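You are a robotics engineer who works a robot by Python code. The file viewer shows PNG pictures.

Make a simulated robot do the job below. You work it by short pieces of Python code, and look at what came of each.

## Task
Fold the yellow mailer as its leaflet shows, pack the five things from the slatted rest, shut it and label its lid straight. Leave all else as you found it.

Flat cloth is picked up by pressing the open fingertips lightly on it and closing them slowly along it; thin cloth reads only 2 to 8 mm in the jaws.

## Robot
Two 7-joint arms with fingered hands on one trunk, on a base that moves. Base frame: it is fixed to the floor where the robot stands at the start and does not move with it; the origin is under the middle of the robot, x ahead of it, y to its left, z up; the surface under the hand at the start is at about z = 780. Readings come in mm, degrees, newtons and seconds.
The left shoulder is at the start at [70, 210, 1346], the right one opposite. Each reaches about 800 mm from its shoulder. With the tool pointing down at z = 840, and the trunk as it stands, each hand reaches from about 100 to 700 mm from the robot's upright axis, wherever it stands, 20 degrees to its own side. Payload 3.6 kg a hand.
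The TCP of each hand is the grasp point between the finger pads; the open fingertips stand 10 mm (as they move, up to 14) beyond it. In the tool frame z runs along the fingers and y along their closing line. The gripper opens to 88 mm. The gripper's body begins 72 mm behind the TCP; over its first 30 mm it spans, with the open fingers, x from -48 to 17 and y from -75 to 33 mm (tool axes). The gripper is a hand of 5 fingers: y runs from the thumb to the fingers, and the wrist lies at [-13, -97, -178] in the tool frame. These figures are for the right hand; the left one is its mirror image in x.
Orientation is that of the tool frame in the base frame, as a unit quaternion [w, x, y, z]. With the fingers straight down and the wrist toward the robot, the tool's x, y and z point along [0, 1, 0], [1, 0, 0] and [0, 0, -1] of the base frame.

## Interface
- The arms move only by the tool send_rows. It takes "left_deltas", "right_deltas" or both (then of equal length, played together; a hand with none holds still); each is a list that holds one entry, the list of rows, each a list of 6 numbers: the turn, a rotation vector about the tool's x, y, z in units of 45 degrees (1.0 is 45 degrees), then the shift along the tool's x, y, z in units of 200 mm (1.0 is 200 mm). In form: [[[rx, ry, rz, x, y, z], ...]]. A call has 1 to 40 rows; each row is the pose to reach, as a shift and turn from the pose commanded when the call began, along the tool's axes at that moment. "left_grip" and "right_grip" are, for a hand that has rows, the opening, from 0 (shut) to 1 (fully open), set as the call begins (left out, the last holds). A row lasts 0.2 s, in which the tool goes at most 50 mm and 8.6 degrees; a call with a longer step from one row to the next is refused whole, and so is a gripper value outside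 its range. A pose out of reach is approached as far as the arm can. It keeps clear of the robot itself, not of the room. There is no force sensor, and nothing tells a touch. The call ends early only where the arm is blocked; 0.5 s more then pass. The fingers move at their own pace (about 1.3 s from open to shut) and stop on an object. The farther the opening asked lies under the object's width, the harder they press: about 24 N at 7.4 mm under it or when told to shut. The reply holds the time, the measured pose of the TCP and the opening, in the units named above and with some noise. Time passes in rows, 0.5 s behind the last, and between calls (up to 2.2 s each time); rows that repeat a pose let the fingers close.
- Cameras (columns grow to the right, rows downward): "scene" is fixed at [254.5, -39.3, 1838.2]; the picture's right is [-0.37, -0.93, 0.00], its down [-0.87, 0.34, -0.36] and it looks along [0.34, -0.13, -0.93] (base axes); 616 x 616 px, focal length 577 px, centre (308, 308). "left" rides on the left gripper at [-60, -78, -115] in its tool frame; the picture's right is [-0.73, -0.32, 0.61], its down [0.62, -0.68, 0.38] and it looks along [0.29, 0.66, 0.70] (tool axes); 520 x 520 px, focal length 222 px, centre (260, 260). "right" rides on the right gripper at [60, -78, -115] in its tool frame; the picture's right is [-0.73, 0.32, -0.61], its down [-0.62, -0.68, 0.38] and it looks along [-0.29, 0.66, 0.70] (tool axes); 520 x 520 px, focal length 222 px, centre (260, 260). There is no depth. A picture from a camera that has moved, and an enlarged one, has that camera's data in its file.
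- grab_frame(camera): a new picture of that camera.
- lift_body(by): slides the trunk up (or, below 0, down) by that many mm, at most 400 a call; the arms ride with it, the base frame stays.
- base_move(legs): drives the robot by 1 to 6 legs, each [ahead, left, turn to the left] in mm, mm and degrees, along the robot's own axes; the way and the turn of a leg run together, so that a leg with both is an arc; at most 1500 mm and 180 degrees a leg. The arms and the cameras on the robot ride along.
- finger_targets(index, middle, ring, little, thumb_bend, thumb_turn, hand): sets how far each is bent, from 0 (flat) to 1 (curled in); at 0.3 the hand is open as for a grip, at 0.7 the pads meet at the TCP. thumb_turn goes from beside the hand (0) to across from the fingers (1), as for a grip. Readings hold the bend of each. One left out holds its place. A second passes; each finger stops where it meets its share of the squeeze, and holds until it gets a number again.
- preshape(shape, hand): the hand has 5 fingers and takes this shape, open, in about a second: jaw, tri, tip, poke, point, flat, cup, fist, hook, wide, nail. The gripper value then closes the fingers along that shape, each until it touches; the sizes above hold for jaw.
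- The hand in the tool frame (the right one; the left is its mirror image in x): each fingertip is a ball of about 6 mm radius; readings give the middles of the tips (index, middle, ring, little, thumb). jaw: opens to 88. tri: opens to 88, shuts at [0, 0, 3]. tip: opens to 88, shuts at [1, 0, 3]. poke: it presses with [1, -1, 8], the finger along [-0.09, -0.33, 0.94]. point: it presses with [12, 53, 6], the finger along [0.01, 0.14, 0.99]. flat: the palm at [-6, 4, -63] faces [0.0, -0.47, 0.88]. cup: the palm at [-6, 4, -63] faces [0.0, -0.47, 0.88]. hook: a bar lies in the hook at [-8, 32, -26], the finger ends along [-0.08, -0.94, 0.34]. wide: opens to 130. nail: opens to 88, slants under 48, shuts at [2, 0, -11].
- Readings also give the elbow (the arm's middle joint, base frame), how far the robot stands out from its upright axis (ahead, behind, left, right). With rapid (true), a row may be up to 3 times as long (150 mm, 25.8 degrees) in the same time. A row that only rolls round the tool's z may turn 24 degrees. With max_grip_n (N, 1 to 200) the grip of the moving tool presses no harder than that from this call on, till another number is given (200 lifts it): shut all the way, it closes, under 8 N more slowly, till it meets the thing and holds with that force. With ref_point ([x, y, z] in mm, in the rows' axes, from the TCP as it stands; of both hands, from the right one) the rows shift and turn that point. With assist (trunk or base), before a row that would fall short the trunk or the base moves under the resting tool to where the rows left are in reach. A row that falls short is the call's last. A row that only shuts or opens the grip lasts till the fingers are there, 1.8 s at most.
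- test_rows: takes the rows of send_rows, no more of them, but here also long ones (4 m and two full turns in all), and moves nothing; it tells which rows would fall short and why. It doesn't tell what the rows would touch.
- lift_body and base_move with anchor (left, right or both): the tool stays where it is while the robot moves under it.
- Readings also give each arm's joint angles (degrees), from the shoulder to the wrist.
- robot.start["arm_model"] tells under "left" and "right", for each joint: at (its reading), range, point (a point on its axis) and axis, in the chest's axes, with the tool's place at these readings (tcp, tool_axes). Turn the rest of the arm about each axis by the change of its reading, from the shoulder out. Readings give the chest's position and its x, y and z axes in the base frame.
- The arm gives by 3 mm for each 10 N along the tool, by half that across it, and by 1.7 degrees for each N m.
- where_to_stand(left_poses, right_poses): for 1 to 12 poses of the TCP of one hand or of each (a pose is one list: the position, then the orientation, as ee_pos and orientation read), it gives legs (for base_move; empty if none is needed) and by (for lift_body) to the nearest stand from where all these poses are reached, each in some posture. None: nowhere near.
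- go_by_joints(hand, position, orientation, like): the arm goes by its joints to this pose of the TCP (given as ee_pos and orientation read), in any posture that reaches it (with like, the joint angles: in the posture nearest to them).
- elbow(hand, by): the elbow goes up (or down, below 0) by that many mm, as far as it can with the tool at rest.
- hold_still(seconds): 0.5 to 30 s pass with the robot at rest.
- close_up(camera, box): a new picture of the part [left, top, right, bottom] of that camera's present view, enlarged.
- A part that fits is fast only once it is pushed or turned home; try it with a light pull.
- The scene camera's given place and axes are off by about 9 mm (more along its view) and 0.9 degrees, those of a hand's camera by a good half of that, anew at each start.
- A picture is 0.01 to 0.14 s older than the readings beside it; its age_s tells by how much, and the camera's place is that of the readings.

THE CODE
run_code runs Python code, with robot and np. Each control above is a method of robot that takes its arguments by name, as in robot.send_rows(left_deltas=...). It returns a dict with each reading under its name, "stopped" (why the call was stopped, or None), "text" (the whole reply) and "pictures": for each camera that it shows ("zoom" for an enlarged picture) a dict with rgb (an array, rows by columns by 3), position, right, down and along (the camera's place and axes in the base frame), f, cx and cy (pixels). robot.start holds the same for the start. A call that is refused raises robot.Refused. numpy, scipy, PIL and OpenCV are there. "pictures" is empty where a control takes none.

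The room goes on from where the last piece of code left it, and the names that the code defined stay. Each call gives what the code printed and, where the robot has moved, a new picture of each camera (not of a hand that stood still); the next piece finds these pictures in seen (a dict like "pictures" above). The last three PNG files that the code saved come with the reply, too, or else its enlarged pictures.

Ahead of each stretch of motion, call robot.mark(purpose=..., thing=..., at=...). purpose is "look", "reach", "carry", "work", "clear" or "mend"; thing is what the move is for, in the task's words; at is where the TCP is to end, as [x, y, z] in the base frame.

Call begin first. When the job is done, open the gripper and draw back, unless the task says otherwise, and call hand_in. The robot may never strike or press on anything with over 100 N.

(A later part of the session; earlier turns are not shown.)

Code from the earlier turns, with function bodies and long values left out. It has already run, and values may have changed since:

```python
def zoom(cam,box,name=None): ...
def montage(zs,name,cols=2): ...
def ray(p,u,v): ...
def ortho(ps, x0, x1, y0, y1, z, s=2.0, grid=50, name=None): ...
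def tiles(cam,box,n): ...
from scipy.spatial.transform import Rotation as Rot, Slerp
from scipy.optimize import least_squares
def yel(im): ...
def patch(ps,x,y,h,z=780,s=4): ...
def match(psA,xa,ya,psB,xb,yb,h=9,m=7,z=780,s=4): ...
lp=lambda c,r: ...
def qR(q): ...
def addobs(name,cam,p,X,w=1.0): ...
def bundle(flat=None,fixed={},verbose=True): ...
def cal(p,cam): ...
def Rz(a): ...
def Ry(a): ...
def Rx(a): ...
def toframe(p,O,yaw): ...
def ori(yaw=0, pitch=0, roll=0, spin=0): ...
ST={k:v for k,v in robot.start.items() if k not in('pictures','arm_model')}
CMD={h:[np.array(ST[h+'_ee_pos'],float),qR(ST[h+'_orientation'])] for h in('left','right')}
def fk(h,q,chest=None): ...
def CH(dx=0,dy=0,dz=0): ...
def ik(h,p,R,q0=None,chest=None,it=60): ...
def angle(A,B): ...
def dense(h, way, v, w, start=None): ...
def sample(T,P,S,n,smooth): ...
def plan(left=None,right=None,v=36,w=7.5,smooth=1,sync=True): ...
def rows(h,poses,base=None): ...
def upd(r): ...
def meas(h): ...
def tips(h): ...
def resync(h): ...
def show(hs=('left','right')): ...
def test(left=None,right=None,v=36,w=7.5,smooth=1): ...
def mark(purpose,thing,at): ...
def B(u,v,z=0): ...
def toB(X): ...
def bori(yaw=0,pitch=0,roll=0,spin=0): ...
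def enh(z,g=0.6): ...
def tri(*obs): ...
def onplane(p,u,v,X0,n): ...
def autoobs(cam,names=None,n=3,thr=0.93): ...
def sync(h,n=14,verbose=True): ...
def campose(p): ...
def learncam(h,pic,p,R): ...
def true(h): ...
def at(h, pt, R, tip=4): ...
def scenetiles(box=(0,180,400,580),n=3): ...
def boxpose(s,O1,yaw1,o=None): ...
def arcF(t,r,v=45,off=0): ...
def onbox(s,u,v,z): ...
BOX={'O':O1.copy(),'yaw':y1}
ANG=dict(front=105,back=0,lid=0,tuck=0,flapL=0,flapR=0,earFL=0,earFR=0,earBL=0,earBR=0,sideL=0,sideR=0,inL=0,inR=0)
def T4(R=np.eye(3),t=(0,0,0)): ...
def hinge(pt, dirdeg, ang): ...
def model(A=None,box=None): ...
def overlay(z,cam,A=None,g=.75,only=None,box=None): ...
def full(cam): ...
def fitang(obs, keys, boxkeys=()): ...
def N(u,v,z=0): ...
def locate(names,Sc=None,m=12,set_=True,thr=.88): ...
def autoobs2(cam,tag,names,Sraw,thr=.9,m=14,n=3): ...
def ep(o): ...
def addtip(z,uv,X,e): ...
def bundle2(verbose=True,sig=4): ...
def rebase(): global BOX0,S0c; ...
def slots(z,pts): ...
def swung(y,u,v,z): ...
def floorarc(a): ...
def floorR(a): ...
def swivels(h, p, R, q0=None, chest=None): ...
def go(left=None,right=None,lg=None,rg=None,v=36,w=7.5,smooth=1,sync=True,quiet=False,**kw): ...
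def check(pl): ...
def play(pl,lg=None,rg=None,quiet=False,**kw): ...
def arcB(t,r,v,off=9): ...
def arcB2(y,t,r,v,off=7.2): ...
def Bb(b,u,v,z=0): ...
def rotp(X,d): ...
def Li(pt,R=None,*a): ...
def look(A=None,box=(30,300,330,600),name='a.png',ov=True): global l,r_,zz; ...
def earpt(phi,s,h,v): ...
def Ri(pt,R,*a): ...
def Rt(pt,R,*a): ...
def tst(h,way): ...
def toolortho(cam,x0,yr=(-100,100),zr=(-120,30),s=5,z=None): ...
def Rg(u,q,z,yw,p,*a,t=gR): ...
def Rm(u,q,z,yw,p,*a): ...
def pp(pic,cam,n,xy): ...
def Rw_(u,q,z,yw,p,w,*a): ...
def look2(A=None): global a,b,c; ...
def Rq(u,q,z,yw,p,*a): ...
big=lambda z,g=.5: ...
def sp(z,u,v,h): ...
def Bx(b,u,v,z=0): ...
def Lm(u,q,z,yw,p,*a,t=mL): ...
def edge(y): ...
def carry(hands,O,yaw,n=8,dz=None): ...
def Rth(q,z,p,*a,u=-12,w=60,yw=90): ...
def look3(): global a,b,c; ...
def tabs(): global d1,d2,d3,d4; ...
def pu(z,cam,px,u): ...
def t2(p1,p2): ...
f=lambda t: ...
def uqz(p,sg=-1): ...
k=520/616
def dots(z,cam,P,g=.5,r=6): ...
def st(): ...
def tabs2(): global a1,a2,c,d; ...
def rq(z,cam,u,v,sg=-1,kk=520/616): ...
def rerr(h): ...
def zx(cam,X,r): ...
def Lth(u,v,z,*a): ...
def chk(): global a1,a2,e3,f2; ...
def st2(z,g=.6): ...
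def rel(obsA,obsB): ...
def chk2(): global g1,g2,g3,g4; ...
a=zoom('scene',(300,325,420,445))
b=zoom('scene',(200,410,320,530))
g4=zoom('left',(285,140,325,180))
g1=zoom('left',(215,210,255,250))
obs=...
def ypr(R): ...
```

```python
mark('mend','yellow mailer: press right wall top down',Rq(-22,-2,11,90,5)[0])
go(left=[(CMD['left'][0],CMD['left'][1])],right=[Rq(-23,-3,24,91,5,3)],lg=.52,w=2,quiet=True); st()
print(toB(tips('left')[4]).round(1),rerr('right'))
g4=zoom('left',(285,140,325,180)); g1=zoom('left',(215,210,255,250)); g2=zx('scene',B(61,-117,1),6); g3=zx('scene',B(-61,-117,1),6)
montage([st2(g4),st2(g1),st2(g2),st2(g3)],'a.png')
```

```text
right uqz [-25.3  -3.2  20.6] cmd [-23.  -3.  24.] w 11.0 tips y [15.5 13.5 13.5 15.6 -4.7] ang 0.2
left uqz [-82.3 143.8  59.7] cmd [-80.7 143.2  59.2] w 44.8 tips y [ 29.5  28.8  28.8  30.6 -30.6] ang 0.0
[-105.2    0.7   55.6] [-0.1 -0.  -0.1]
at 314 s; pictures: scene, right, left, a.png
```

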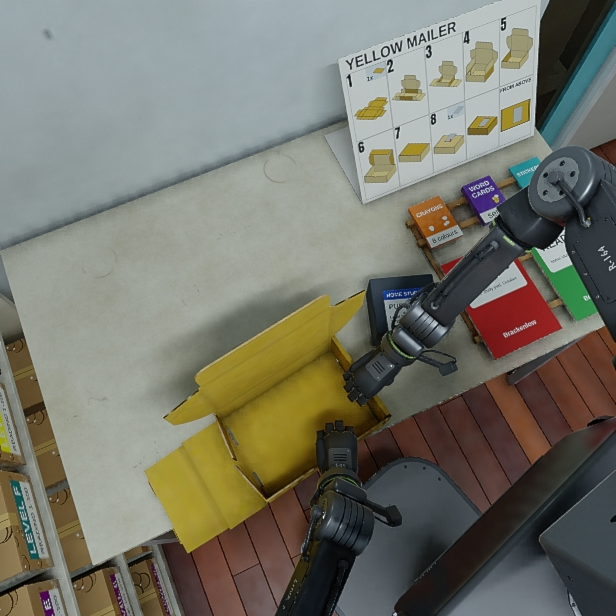

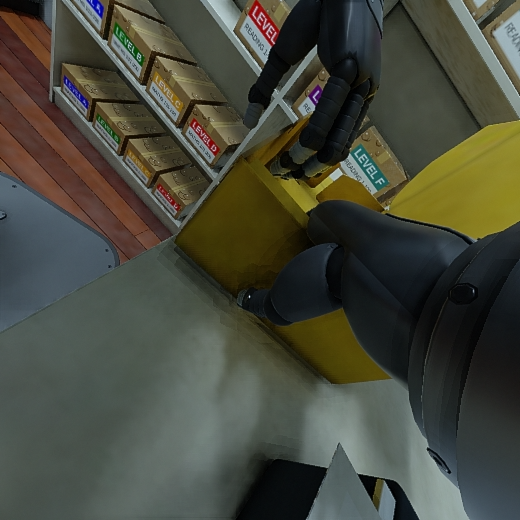

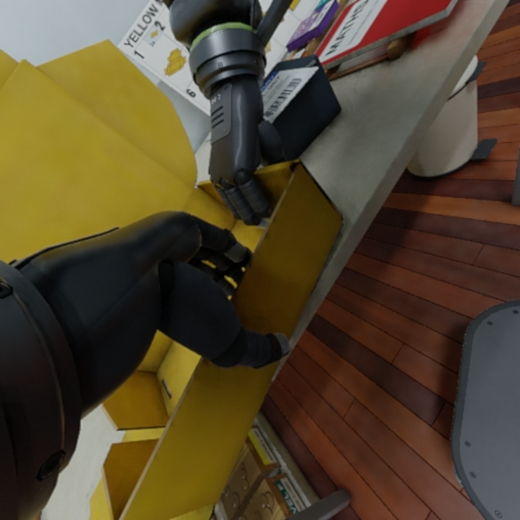

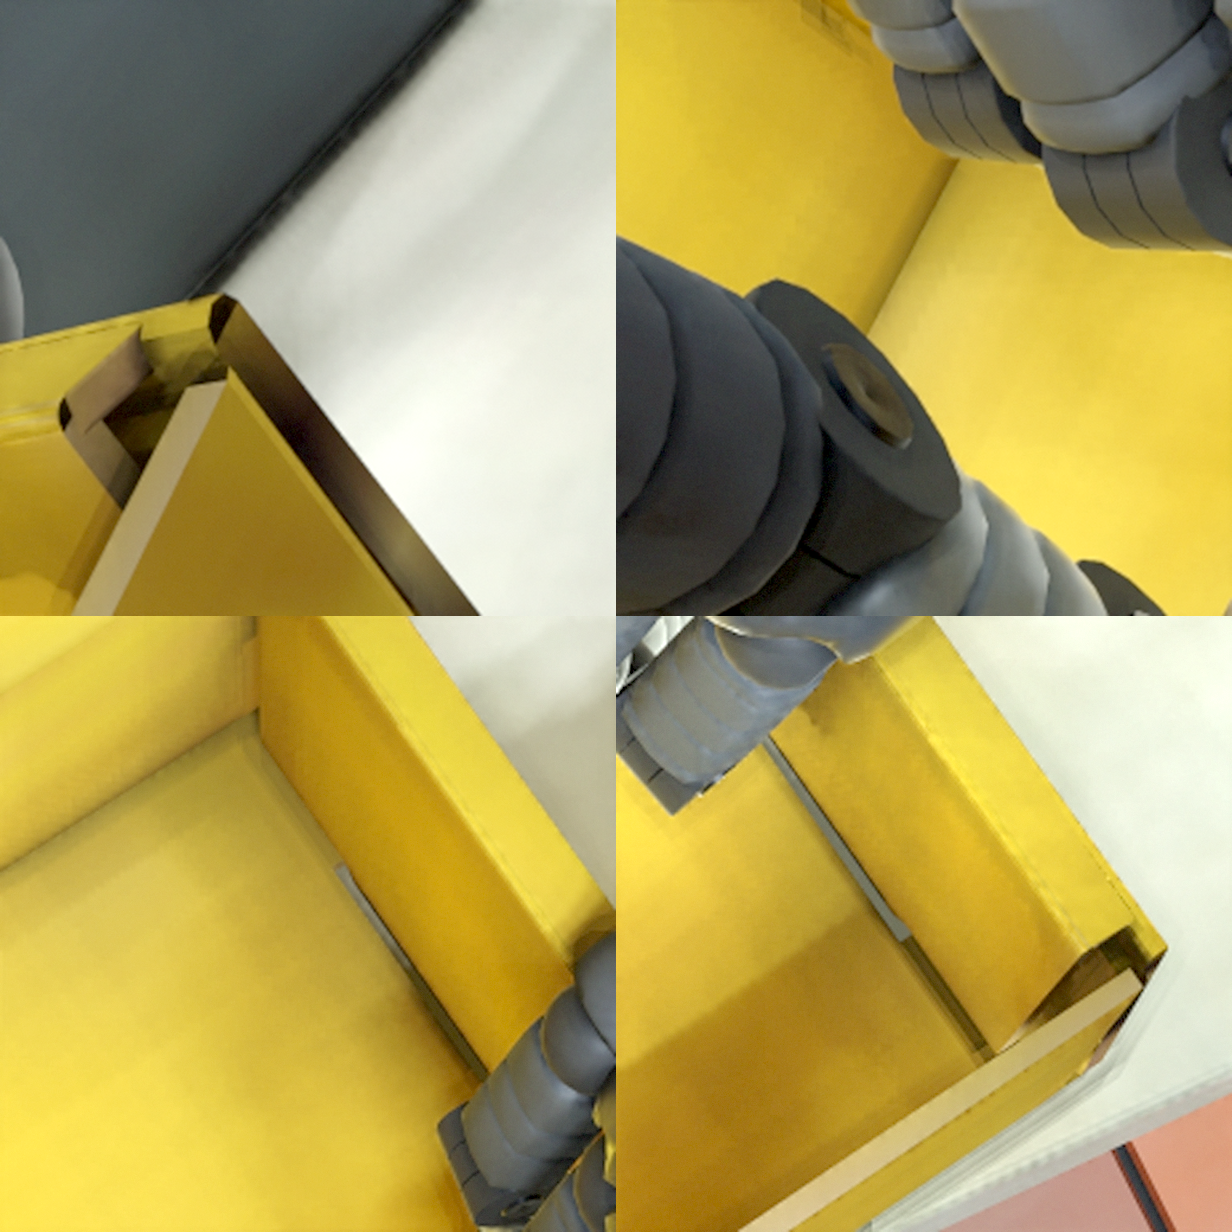

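```python
sync('right'); sync('left'); st()
Rp=bori(-45,19); pk=np.array([-1,-1,8.])
def Lp(u,q,z,*a): return (B(u,q-124.5,z)-Rp@pk,Rp,*a)
pl_,Rl_=CMD['left']
wayL=[(pl_+[0,0,42],Rl_),Lp(-82,55,108)]
tst('left',wayL+[Lp(-72,5,95),Lp(-72,5,62)])
```

```text
sync right 14 shift [-2.8 -1.1 -3. ] 0.23 deg rms 0.55
sync left 14 shift [-2.6 -1.2  0.6] 0.14 deg rms 0.40
right uqz [-25.3  -3.2  20.6] cmd [-26.   -3.4  21. ] w 11.0 tips y [15.5 13.5 13.5 15.6 -4.7] ang 0.2
left uqz [-82.3 143.8  59.7] cmd [-83.5 143.7  59.8] w 44.8 tips y [ 29.5  28.8  28.8  30.6 -30.6] ang 0.1
7 1 ['every row is in reach']
at 314 s; pictures: scene
```

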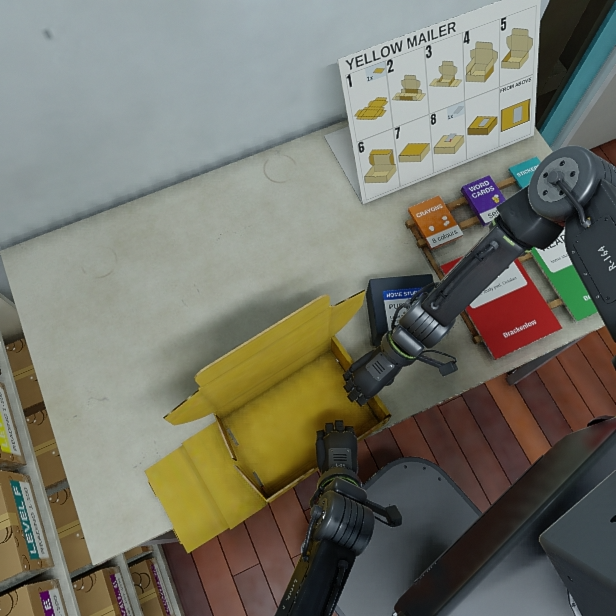

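```python
mark('mend','yellow mailer: press right wall top with one finger',Lp(-72,5,80)[0])
go(left=wayL,right=[Rq(-26,-3.4,12.5,91,7,3)],v=26,quiet=True)
upd(robot.preshape(shape='poke',hand='left')); st(); print(ST['left_fingertips'])
a=zoom('scene',(300,325,420,445)); b=zoom('scene',(190,400,310,520)); l=full('left'); c=zoom('right',(140,110,380,350))
montage([big(a,.6),big(b,.6),big(l),big(c)],'a.png')
```

```text
right uqz [-25.3  -3.5  14.2] cmd [-26.   -3.4  12.5] w 11.0 tips y [15.5 13.5 12.5 15.6 -4.7] ang 0.2
left uqz [-83.8 191.2 114.1] cmd [-82.5 192.1 115.9] w 0.0 tips y [ 4.2 -3.  -6.2 -6.9  0.8] ang 0.2
[[-2.1, 4.2, 4.2], [8.4, -3.0, -34.9], [20.3, -6.2, -44.2], [33.2, -6.9, -45.9], [-8.3, 0.8, -32.0]]
at 317 s; pictures: scene, right, left, a.png
```

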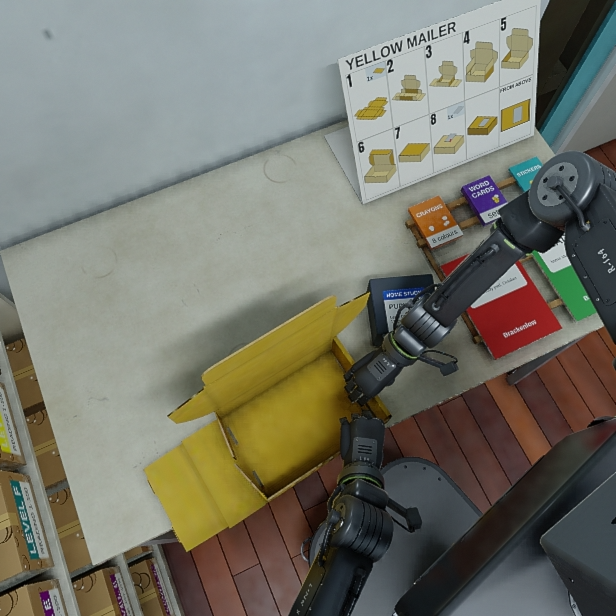

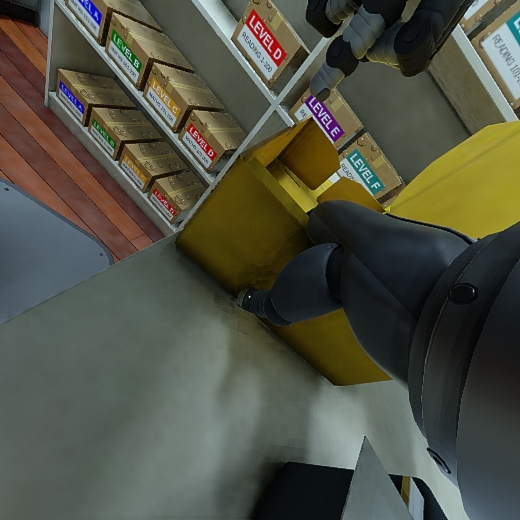

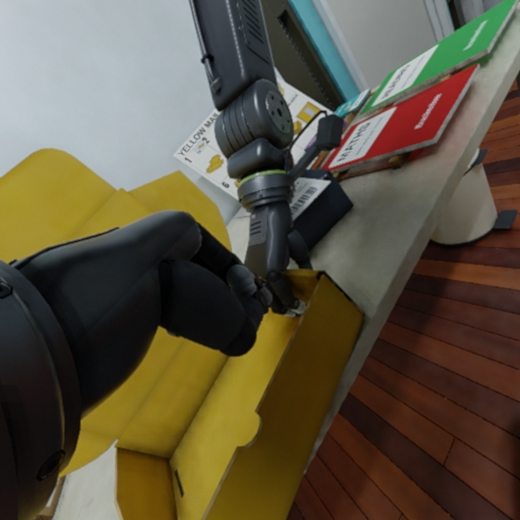

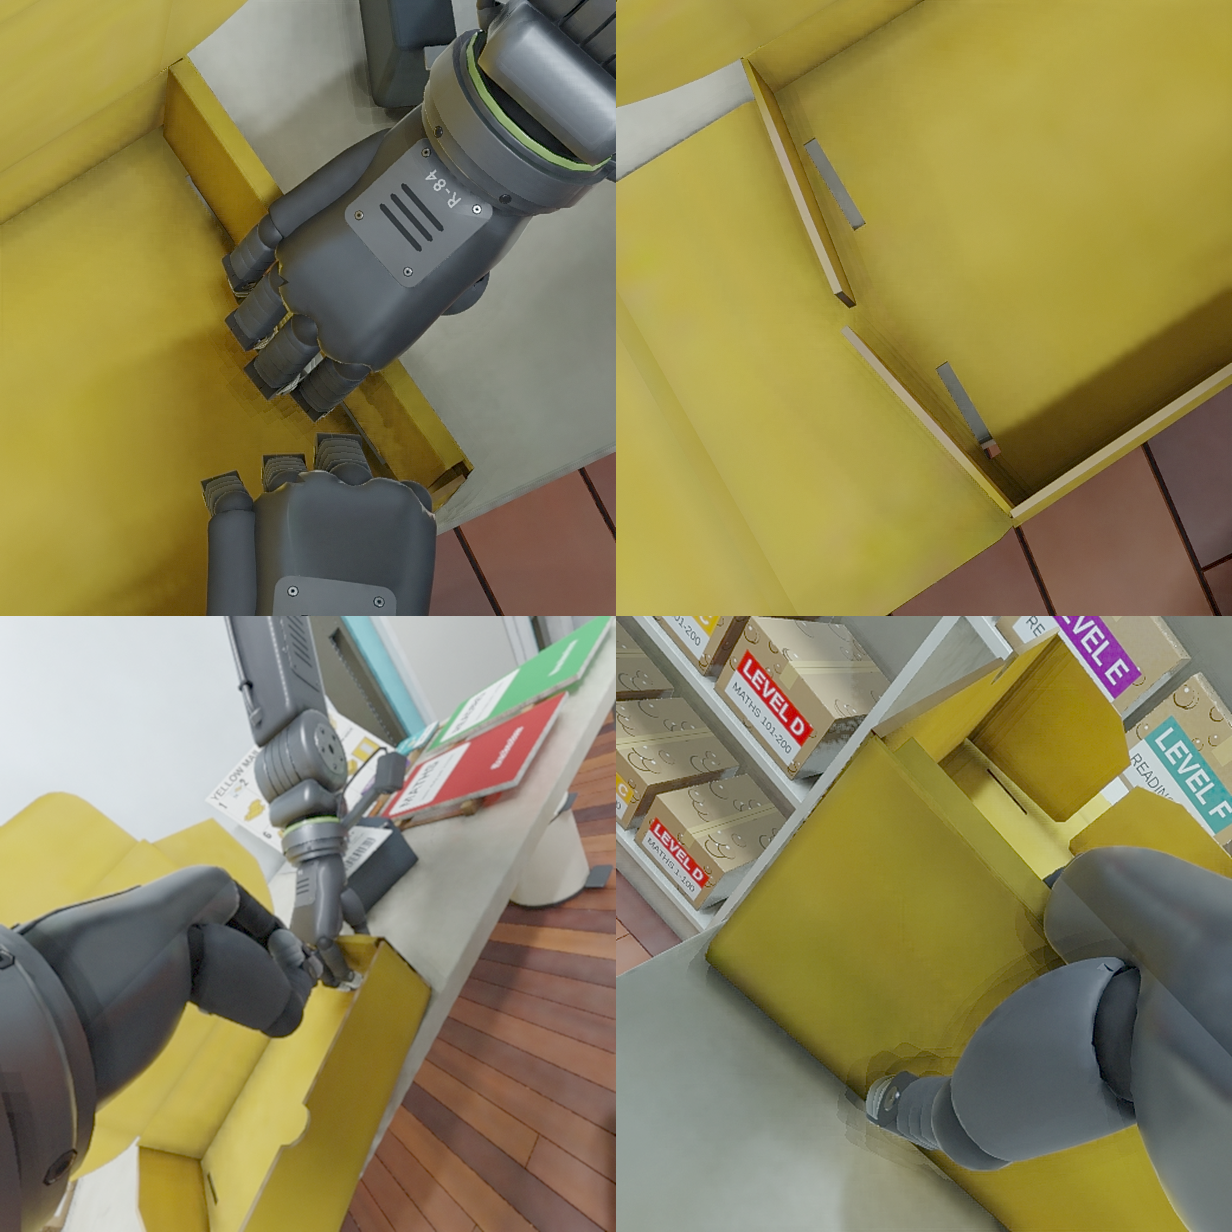

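```python
obs=[(a,'scene',(473,468),'sideR',(75.5,-86,-1.35)),(a,'scene',(188,57),'sideR',(75.5,86,-1.35)),(a,'scene',(186,178),'floor',(62.6,-116.8)),
(b,'scene',(397,527),'front',(75.5,-122,-1.35)),(b,'scene',(125,59),'back',(75,122,-1.35)),(b,'scene',(219,184),'floor',(45,119)),(b,'scene',(353,410),'floor',(-45,119)),
(c,'right',(90*k,344*k),'sideR',(0,-86,-1.35)),(c,'right',(256*k,119*k),'sideR',(75.5,-86,-1.35))]
ANG['topR']=70
fitang(obs,['sideR','front','back'],['x','y','yaw']); st()
g4=zoom('left',(290,250,340,300)); e3=zoom('right',(215,130,285,200)); g3=zx('scene',B(-70,-120,70),6); e5=zoom('right',(295,55,355,115))
montage([st2(g4),st2(e3),st2(g3),dots(e5,'right',tips('left')[:1])],'a.png')
```

```text
{'sideR': 89.4, 'front': 87.2, 'back': 92.3} {'O': array([416.8, -99.1, 782.4]), 'yaw': np.float64(10.025480771859481), 'tilt': 0, 'roll': 0} res [1.4 2.2 1.4 0.2 0.3 0.7 0.9 0.8 2. ]
right uqz [-24.   -4.5  14.2] cmd [-24.6  -4.4  12.5] w 11.0 tips y [15.5 13.5 12.5 15.6 -4.7] ang 0.2
left uqz [-88.  198.  114.1] cmd [-86.6 198.8 115.9] w 0.0 tips y [ 4.2 -3.  -6.2 -6.9  0.8] ang 0.2
at 317 s; pictures: a.png
```

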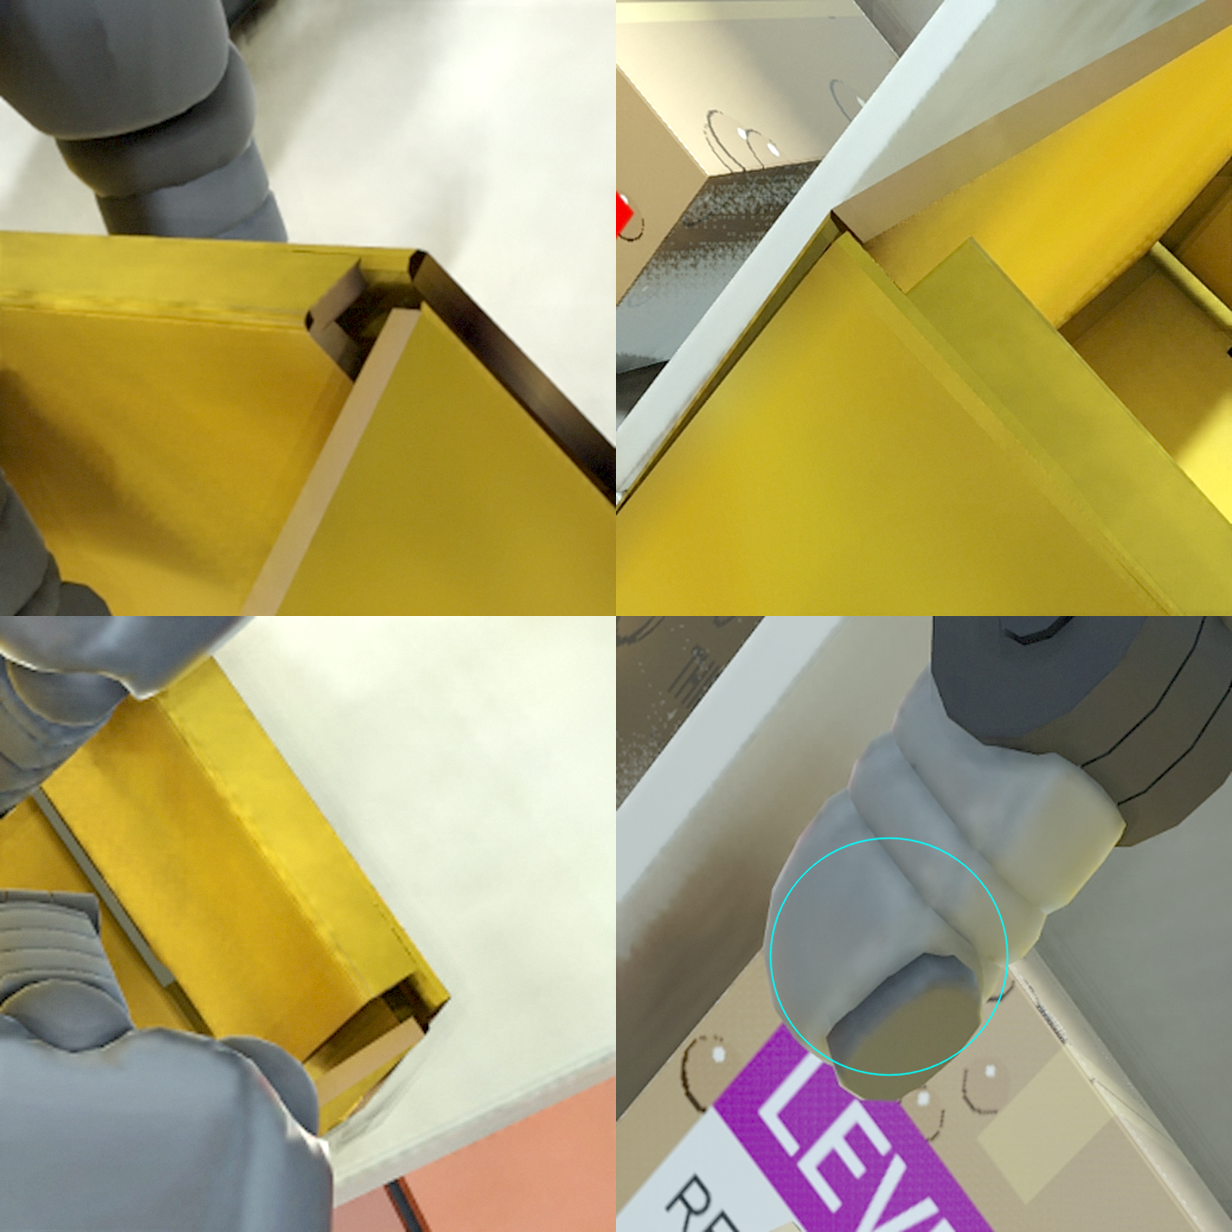

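```python
def tri3(L):
    M=[];y=[]
    for z_,cam,u_,v_ in L:
        kk=z_['rgb'].shape[0]/616; o,d_=ray(cal(z_,cam),u_*kk,v_*kk); d_=d_/np.linalg.norm(d_); Pm=np.eye(3)-np.outer(d_,d_); M.append(Pm); y.append(Pm@o)
    X=np.linalg.lstsq(np.vstack(M),np.concatenate(y),rcond=None)[0]
    return X,[round(float(np.linalg.norm(m@X-yy)),1) for m,yy in zip(M,y)]
X,res=tri3([(g4,'left',311,311),(e3,'right',357,237),(g3,'scene',374,381)]); print(uqz(X).round(1),res)
X2,res=tri3([(g4,'left',311,311),(e3,'right',357,237)]); print(uqz(X2).round(1),res)
Rp=bori(-42,19); pk=np.array([-2.1,4.2,4.2])
print('finger tips at press'); 
p_,R_=Lp(-72,4.5,84)
for t in ST['left_fingertips']+[[9,30,-15],[23,28,-18],[38,25,-22],[46,25,-50]]: print(uqz(p_+R_@np.array(t)).round(0),end=' ')
tst('left',[Lp(-74,8,102),Lp(-73,4.5,90),Lp(-73,4.5,68)])
```

```text
[-82.1   3.3  78.4] [1.4, 1.2, 2.0]
[-82.7   1.9  78.9] [0.4, 0.4]
finger tips at press
[-72.   4.  84.] [-79.  25. 119.] [-76.  38. 126.] [-68.  49. 128.] [-87.  10. 117.] [-51.   1. 111.] [-44.  13. 113.] [-37.  27. 116.] [-38.  39. 142.] 4 1 ['every row is in reach']
at 317 s; pictures: scene
```

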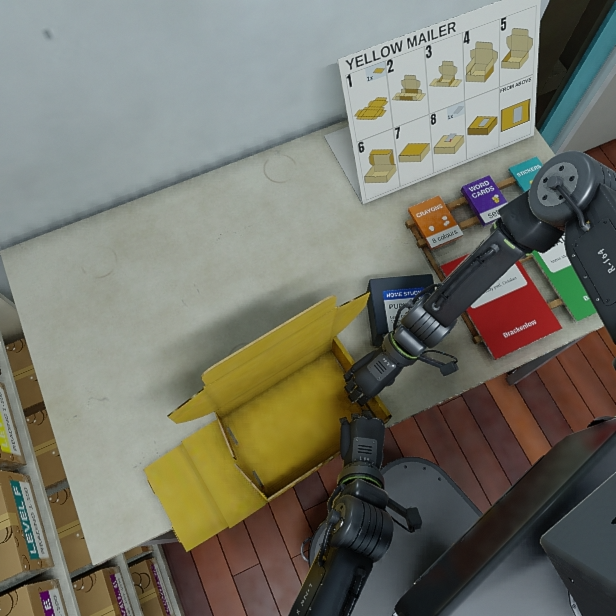

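```python
mark('mend','yellow mailer: press right wall top with one finger',Lp(-72,3,80)[0])
go(left=[Lp(-74,8,102),Lp(-72,3,92,10),Lp(-72,3,82,4)],v=22,max_grip_n=200,quiet=True); st()
print(uqz(tips('left')[0]).round(1),ST['left_fingertips'][0])
def chk3():
    global g4,e3,g3,e5
    g4=zx('left',B(-76,-121,78),26); e3=zx('right',B(-76,-121,78),36); g3=zx('scene',B(61,-117,1),6); e5=full('right')
    montage([st2(g4),st2(e3),st2(g3),big(e5)],'a.png')
chk3()
```

```text
right uqz [-23.8  -4.4  14.2] cmd [-24.6  -4.4  12.5] w 10.9 tips y [15.5 13.5 13.  14.4 -4.7] ang 0.2
left uqz [-75.7 240.6  85.8] cmd [-74.6 240.9  84.6] w 0.0 tips y [-0.9 -2.5 -5.7 -6.4 -2. ] ang 0.2
[-77.5   6.7  83.7] [-2.5, -0.9, 1.9]
at 319 s; pictures: scene, left, a.png
```

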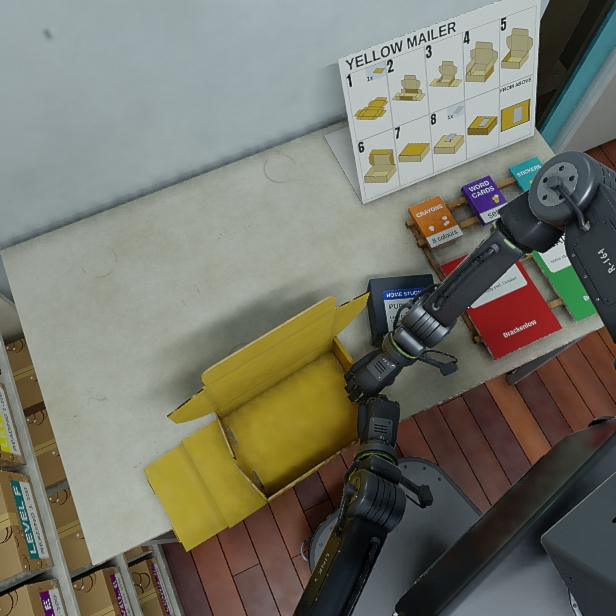

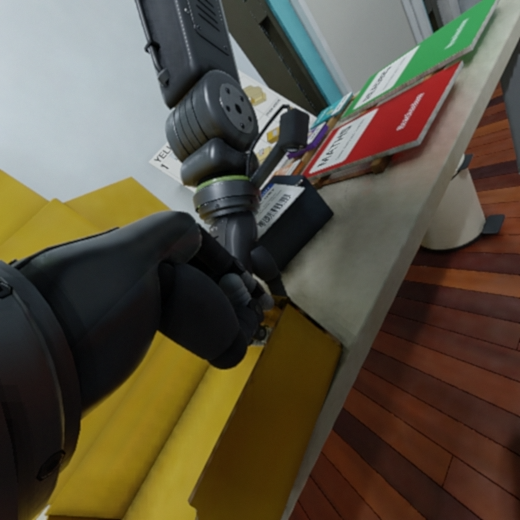

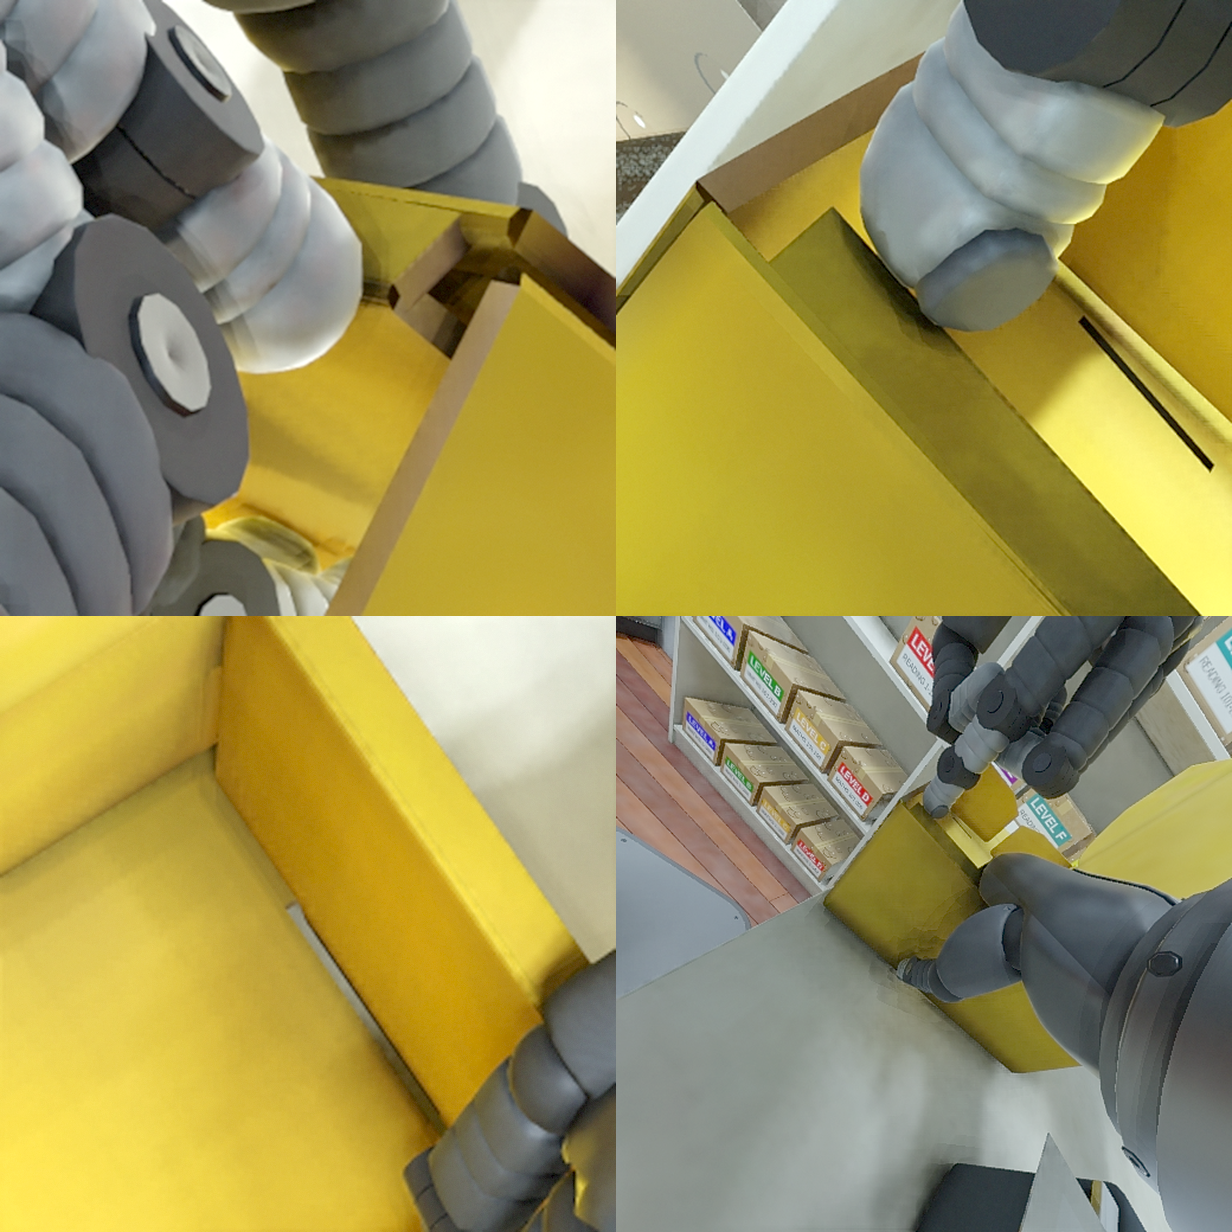

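```python
pk=np.array([-2.5,-.9,1.9])
go(left=[Lp(-75,4.5,86,4),Lp(-72.5,2,85.5,4),Lp(-72.5,2,71,3)],quiet=True); st()
print(uqz(tips('left')[0]).round(1),ST['left_fingertips'][0]); chk3()
```

```text
right uqz [-24.1  -4.3  14.1] cmd [-24.6  -4.4  12.5] w 11.3 tips y [15.5 13.5 13.  14.3 -4.1] ang 0.2
left uqz [-69.8 245.2  83.4] cmd [-70.7 245.3  73.1] w 0.0 tips y [-0.9 -2.5 -5.7 -6.4 -3.4] ang 0.7
[-71.6   2.1  81.3] [-2.5, -0.9, 1.9]
at 321 s; pictures: scene, left, a.png
```

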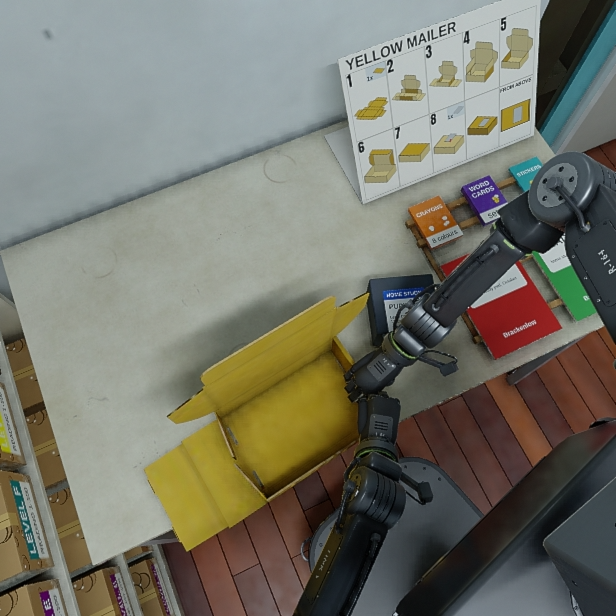

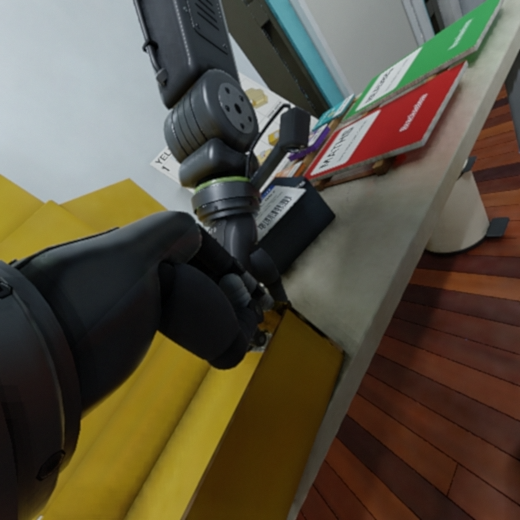

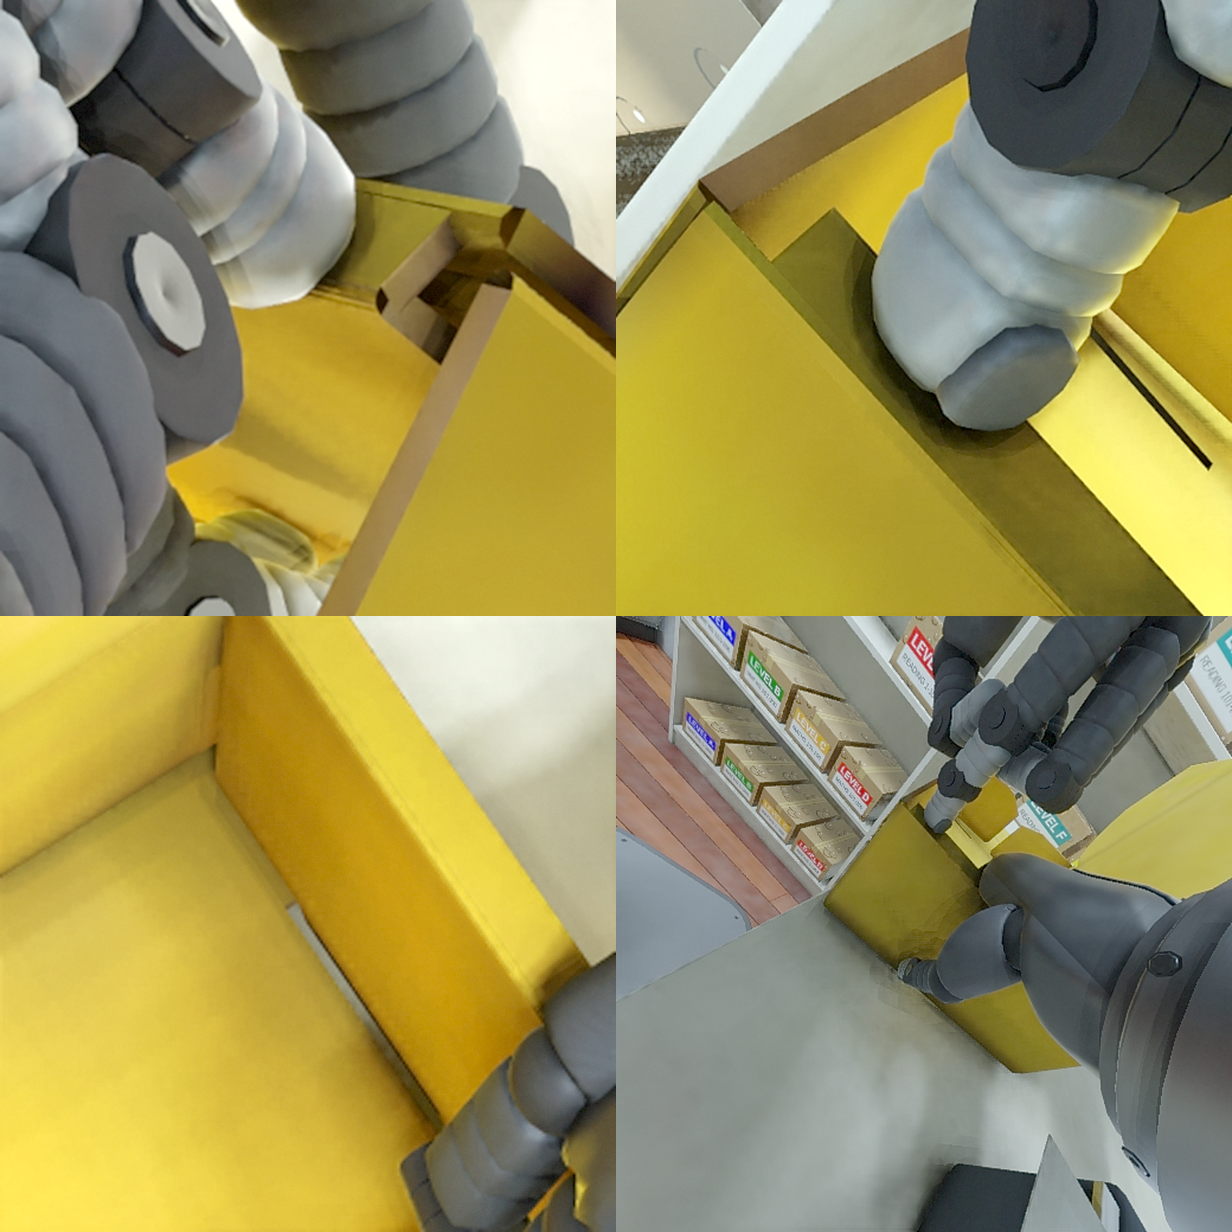

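```python
e30=e3
go(left=[Lp(-72.5,2.5,64,2.5)],quiet=True); st()
print(uqz(tips('left')[0]).round(1),ST['left_fingertips'][0]); chk3()
```

```text
right uqz [-24.3  -4.3  14.1] cmd [-24.6  -4.4  12.5] w 11.7 tips y [14.4 13.5 13.6 14.3 -4.1] ang 0.2
left uqz [-70.4 245.5  83.2] cmd [-70.7 244.8  66.1] w 0.0 tips y [-0.3 -2.5 -5.7 -6.4 -3.4] ang 1.3
[-71.5   1.7  81.3] [-2.1, -0.3, 1.9]
at 323 s; pictures: scene, a.png
```

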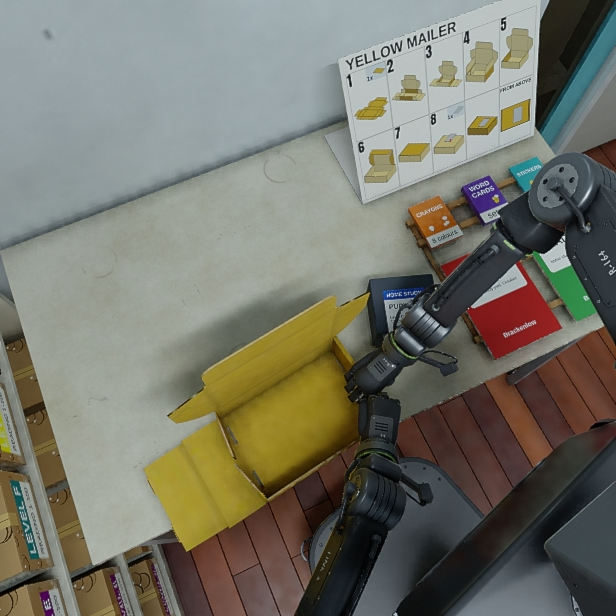

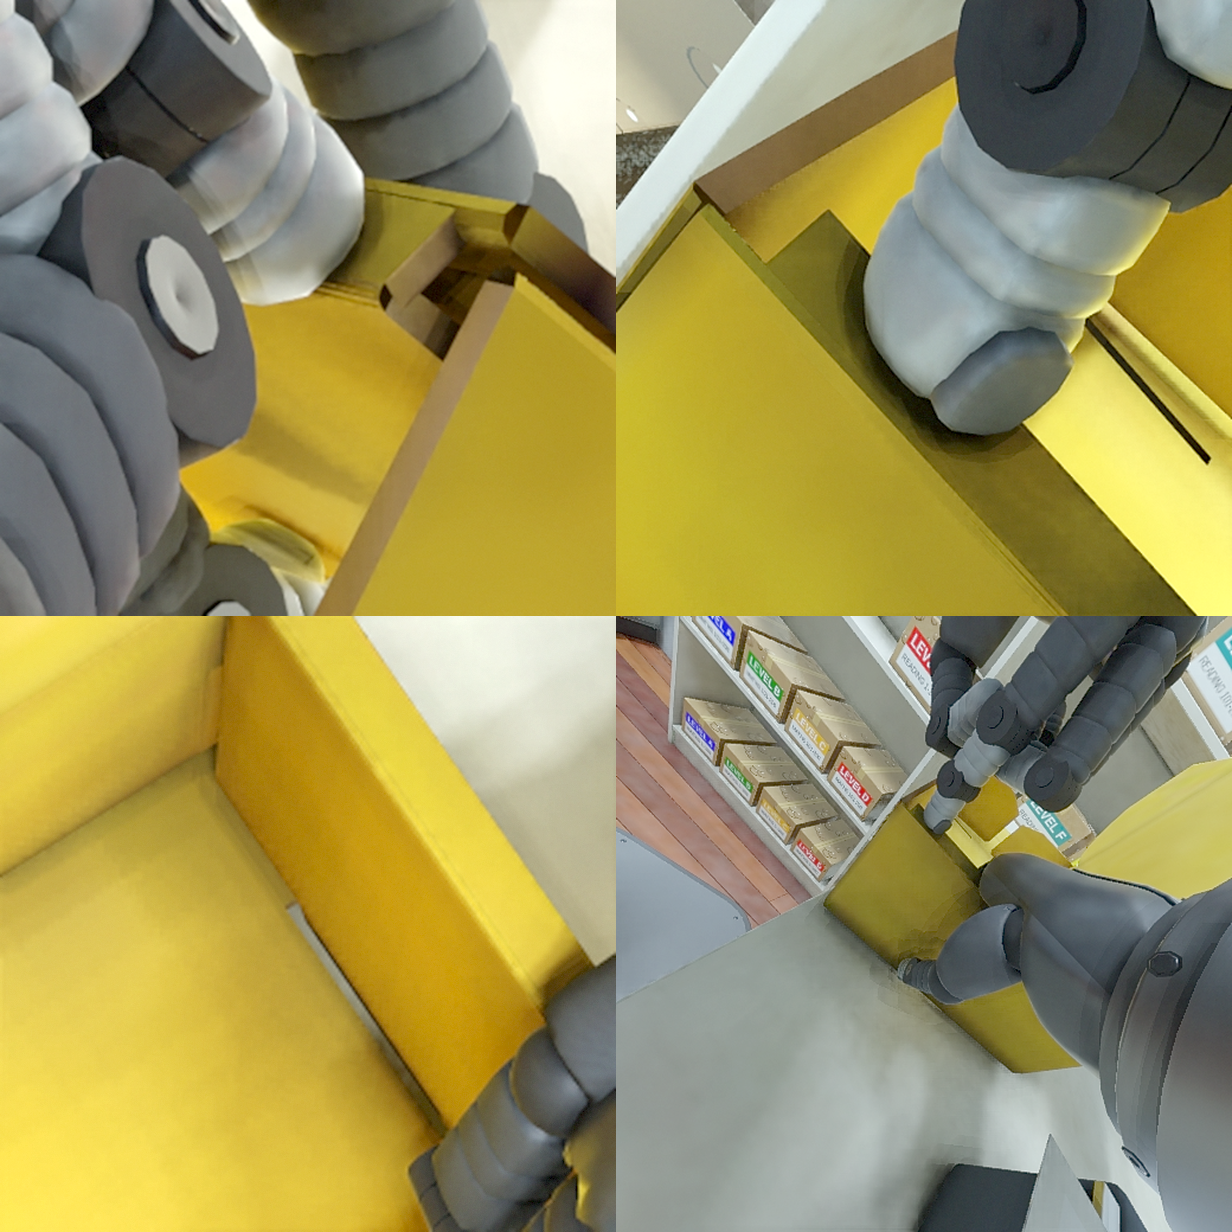

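```python
mark('work','yellow mailer: check that the right tabs hold',Lp(-72.5,2.5,88)[0])
go(left=[Lp(-72.5,2.5,70,2),Lp(-72.5,2.5,84,3),Lp(-72.5,2.5,89,5)],right=[Rq(-24.6,-3,15,96,7,1)],rg=.3,quiet=True,sync=False); st(); chk3()
```

```text
right uqz [-24.5  -3.9  15.8] cmd [-24.6  -3.   15. ] w 25.6 tips y [ 20.2  19.   19.1  21.3 -19.1] ang 0.2
left uqz [-70.5 245.   91.3] cmd [-70.7 244.8  91.1] w 0.0 tips y [-1.4 -2.5 -5.7 -6.4 -1.8] ang 0.2
at 325 s; pictures: scene, right, left, a.png
```

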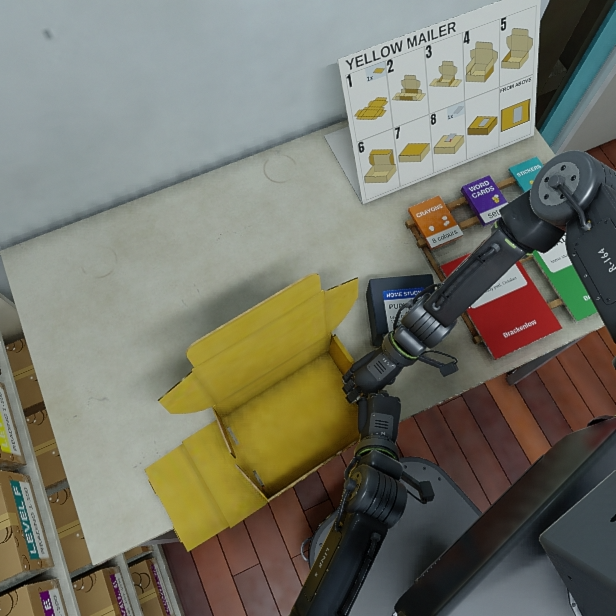

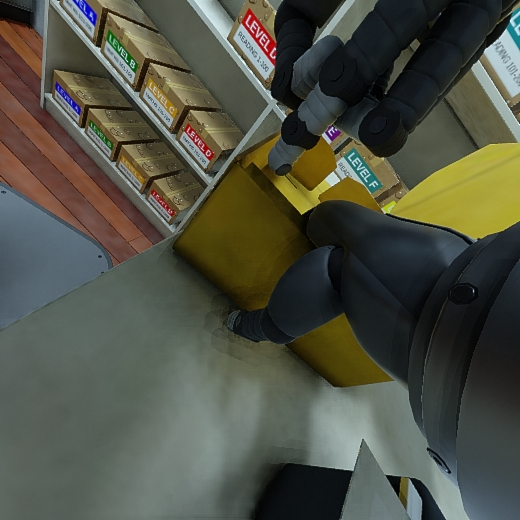

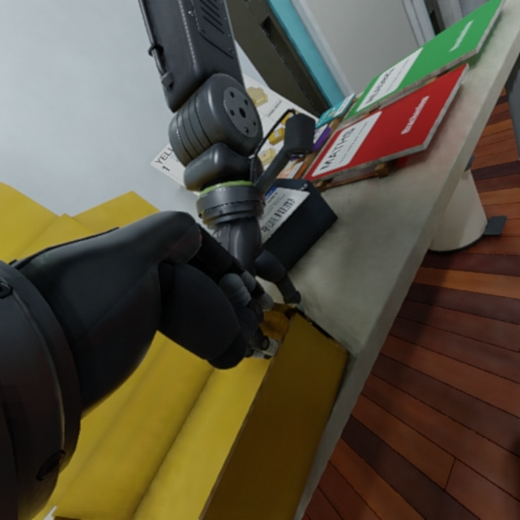

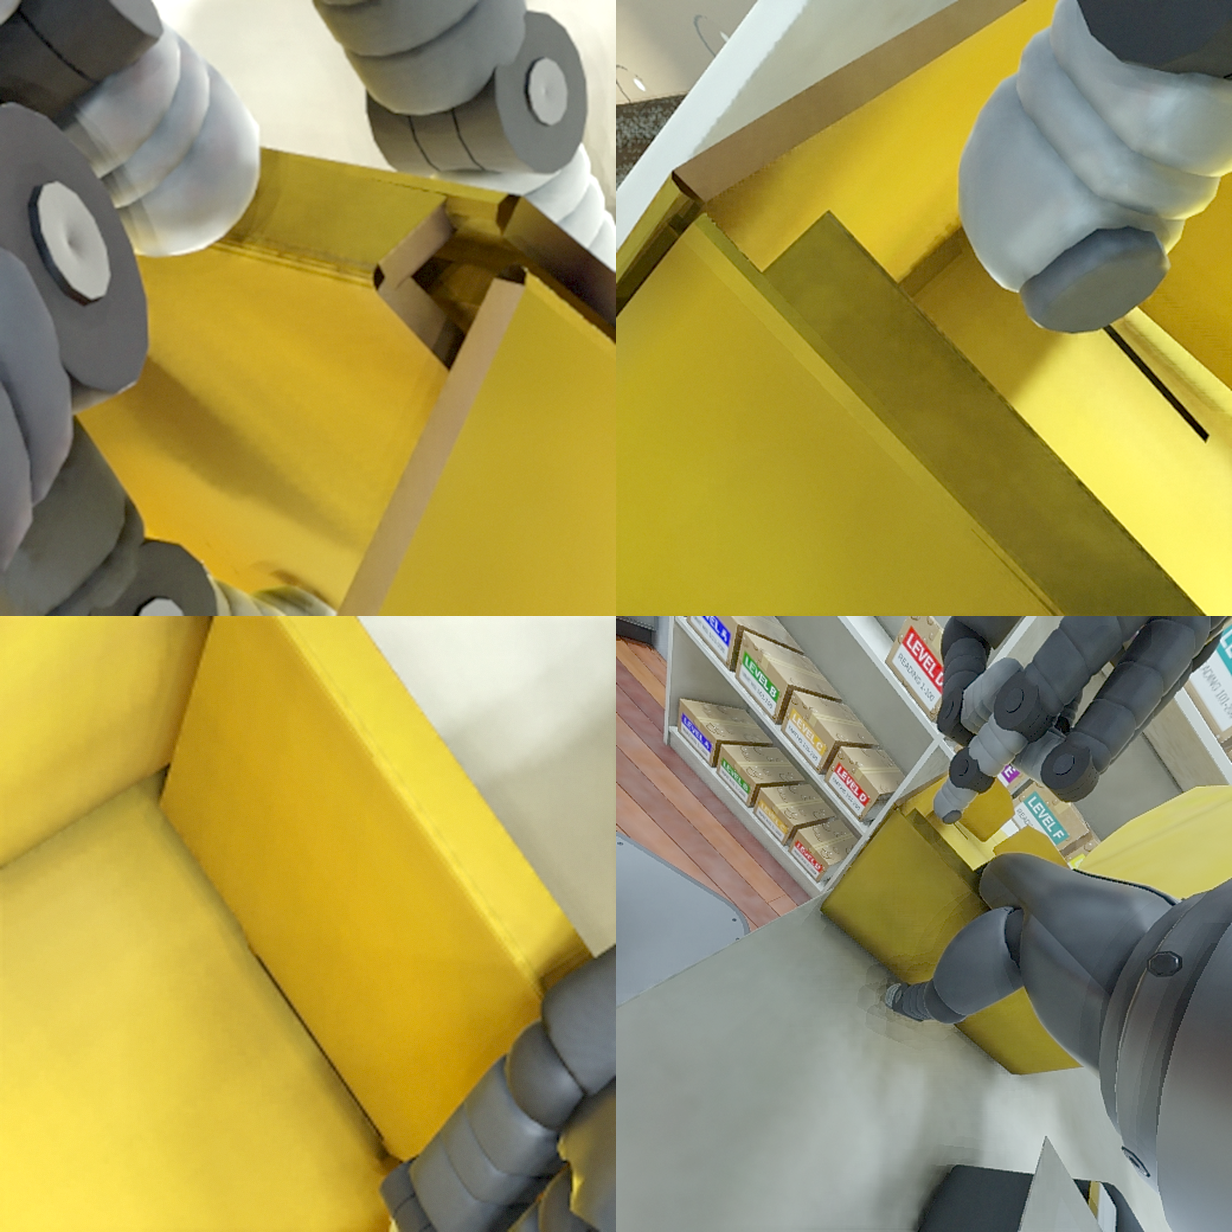

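```python
q0=zx('scene',B(80,-120,72),6)
mark('mend','yellow mailer: close right inner wall and press its top down',Lp(-72.5,2.5,78)[0])
go(right=[Rq(-24.6,-4,14.5,96,7,.15)],rg=0,max_grip_n=16,quiet=True); st()
q1=zx('scene',B(61,-117,1),6)
go(left=[Lp(-72.5,2.5,83,5),Lp(-72.5,2.5,68,3)],quiet=True); st()
print(uqz(tips('left')[0]).round(1))
e3=zx('right',B(-76,-121,78),36); g3=zx('scene',B(61,-117,1),6)
montage([st2(q0),st2(q1),st2(e3),st2(g3)],'a.png')
```

```text
right uqz [-23.2  -3.9  15.2] cmd [-24.6  -4.   14.5] w 9.8 tips y [14.7 13.8 11.3 11.8 -3.2] ang 0.4
left uqz [-70.6 245.   90.9] cmd [-70.7 244.8  91.1] w 0.0 tips y [-2.  -2.5 -5.7 -6.4 -3.2] ang 0.2
right uqz [-23.7  -4.9  14.3] cmd [-24.6  -4.   14.5] w 9.9 tips y [14.7 14.2 11.3 12.1 -3. ] ang 0.5
left uqz [-72.2 245.2  82.7] cmd [-70.7 244.8  70.1] w 0.0 tips y [ 0.  -2.5 -5.7 -6.4 -3.2] ang 0.9
[-73.    2.1  81.2]
at 330 s; pictures: scene, right, left, a.png
```

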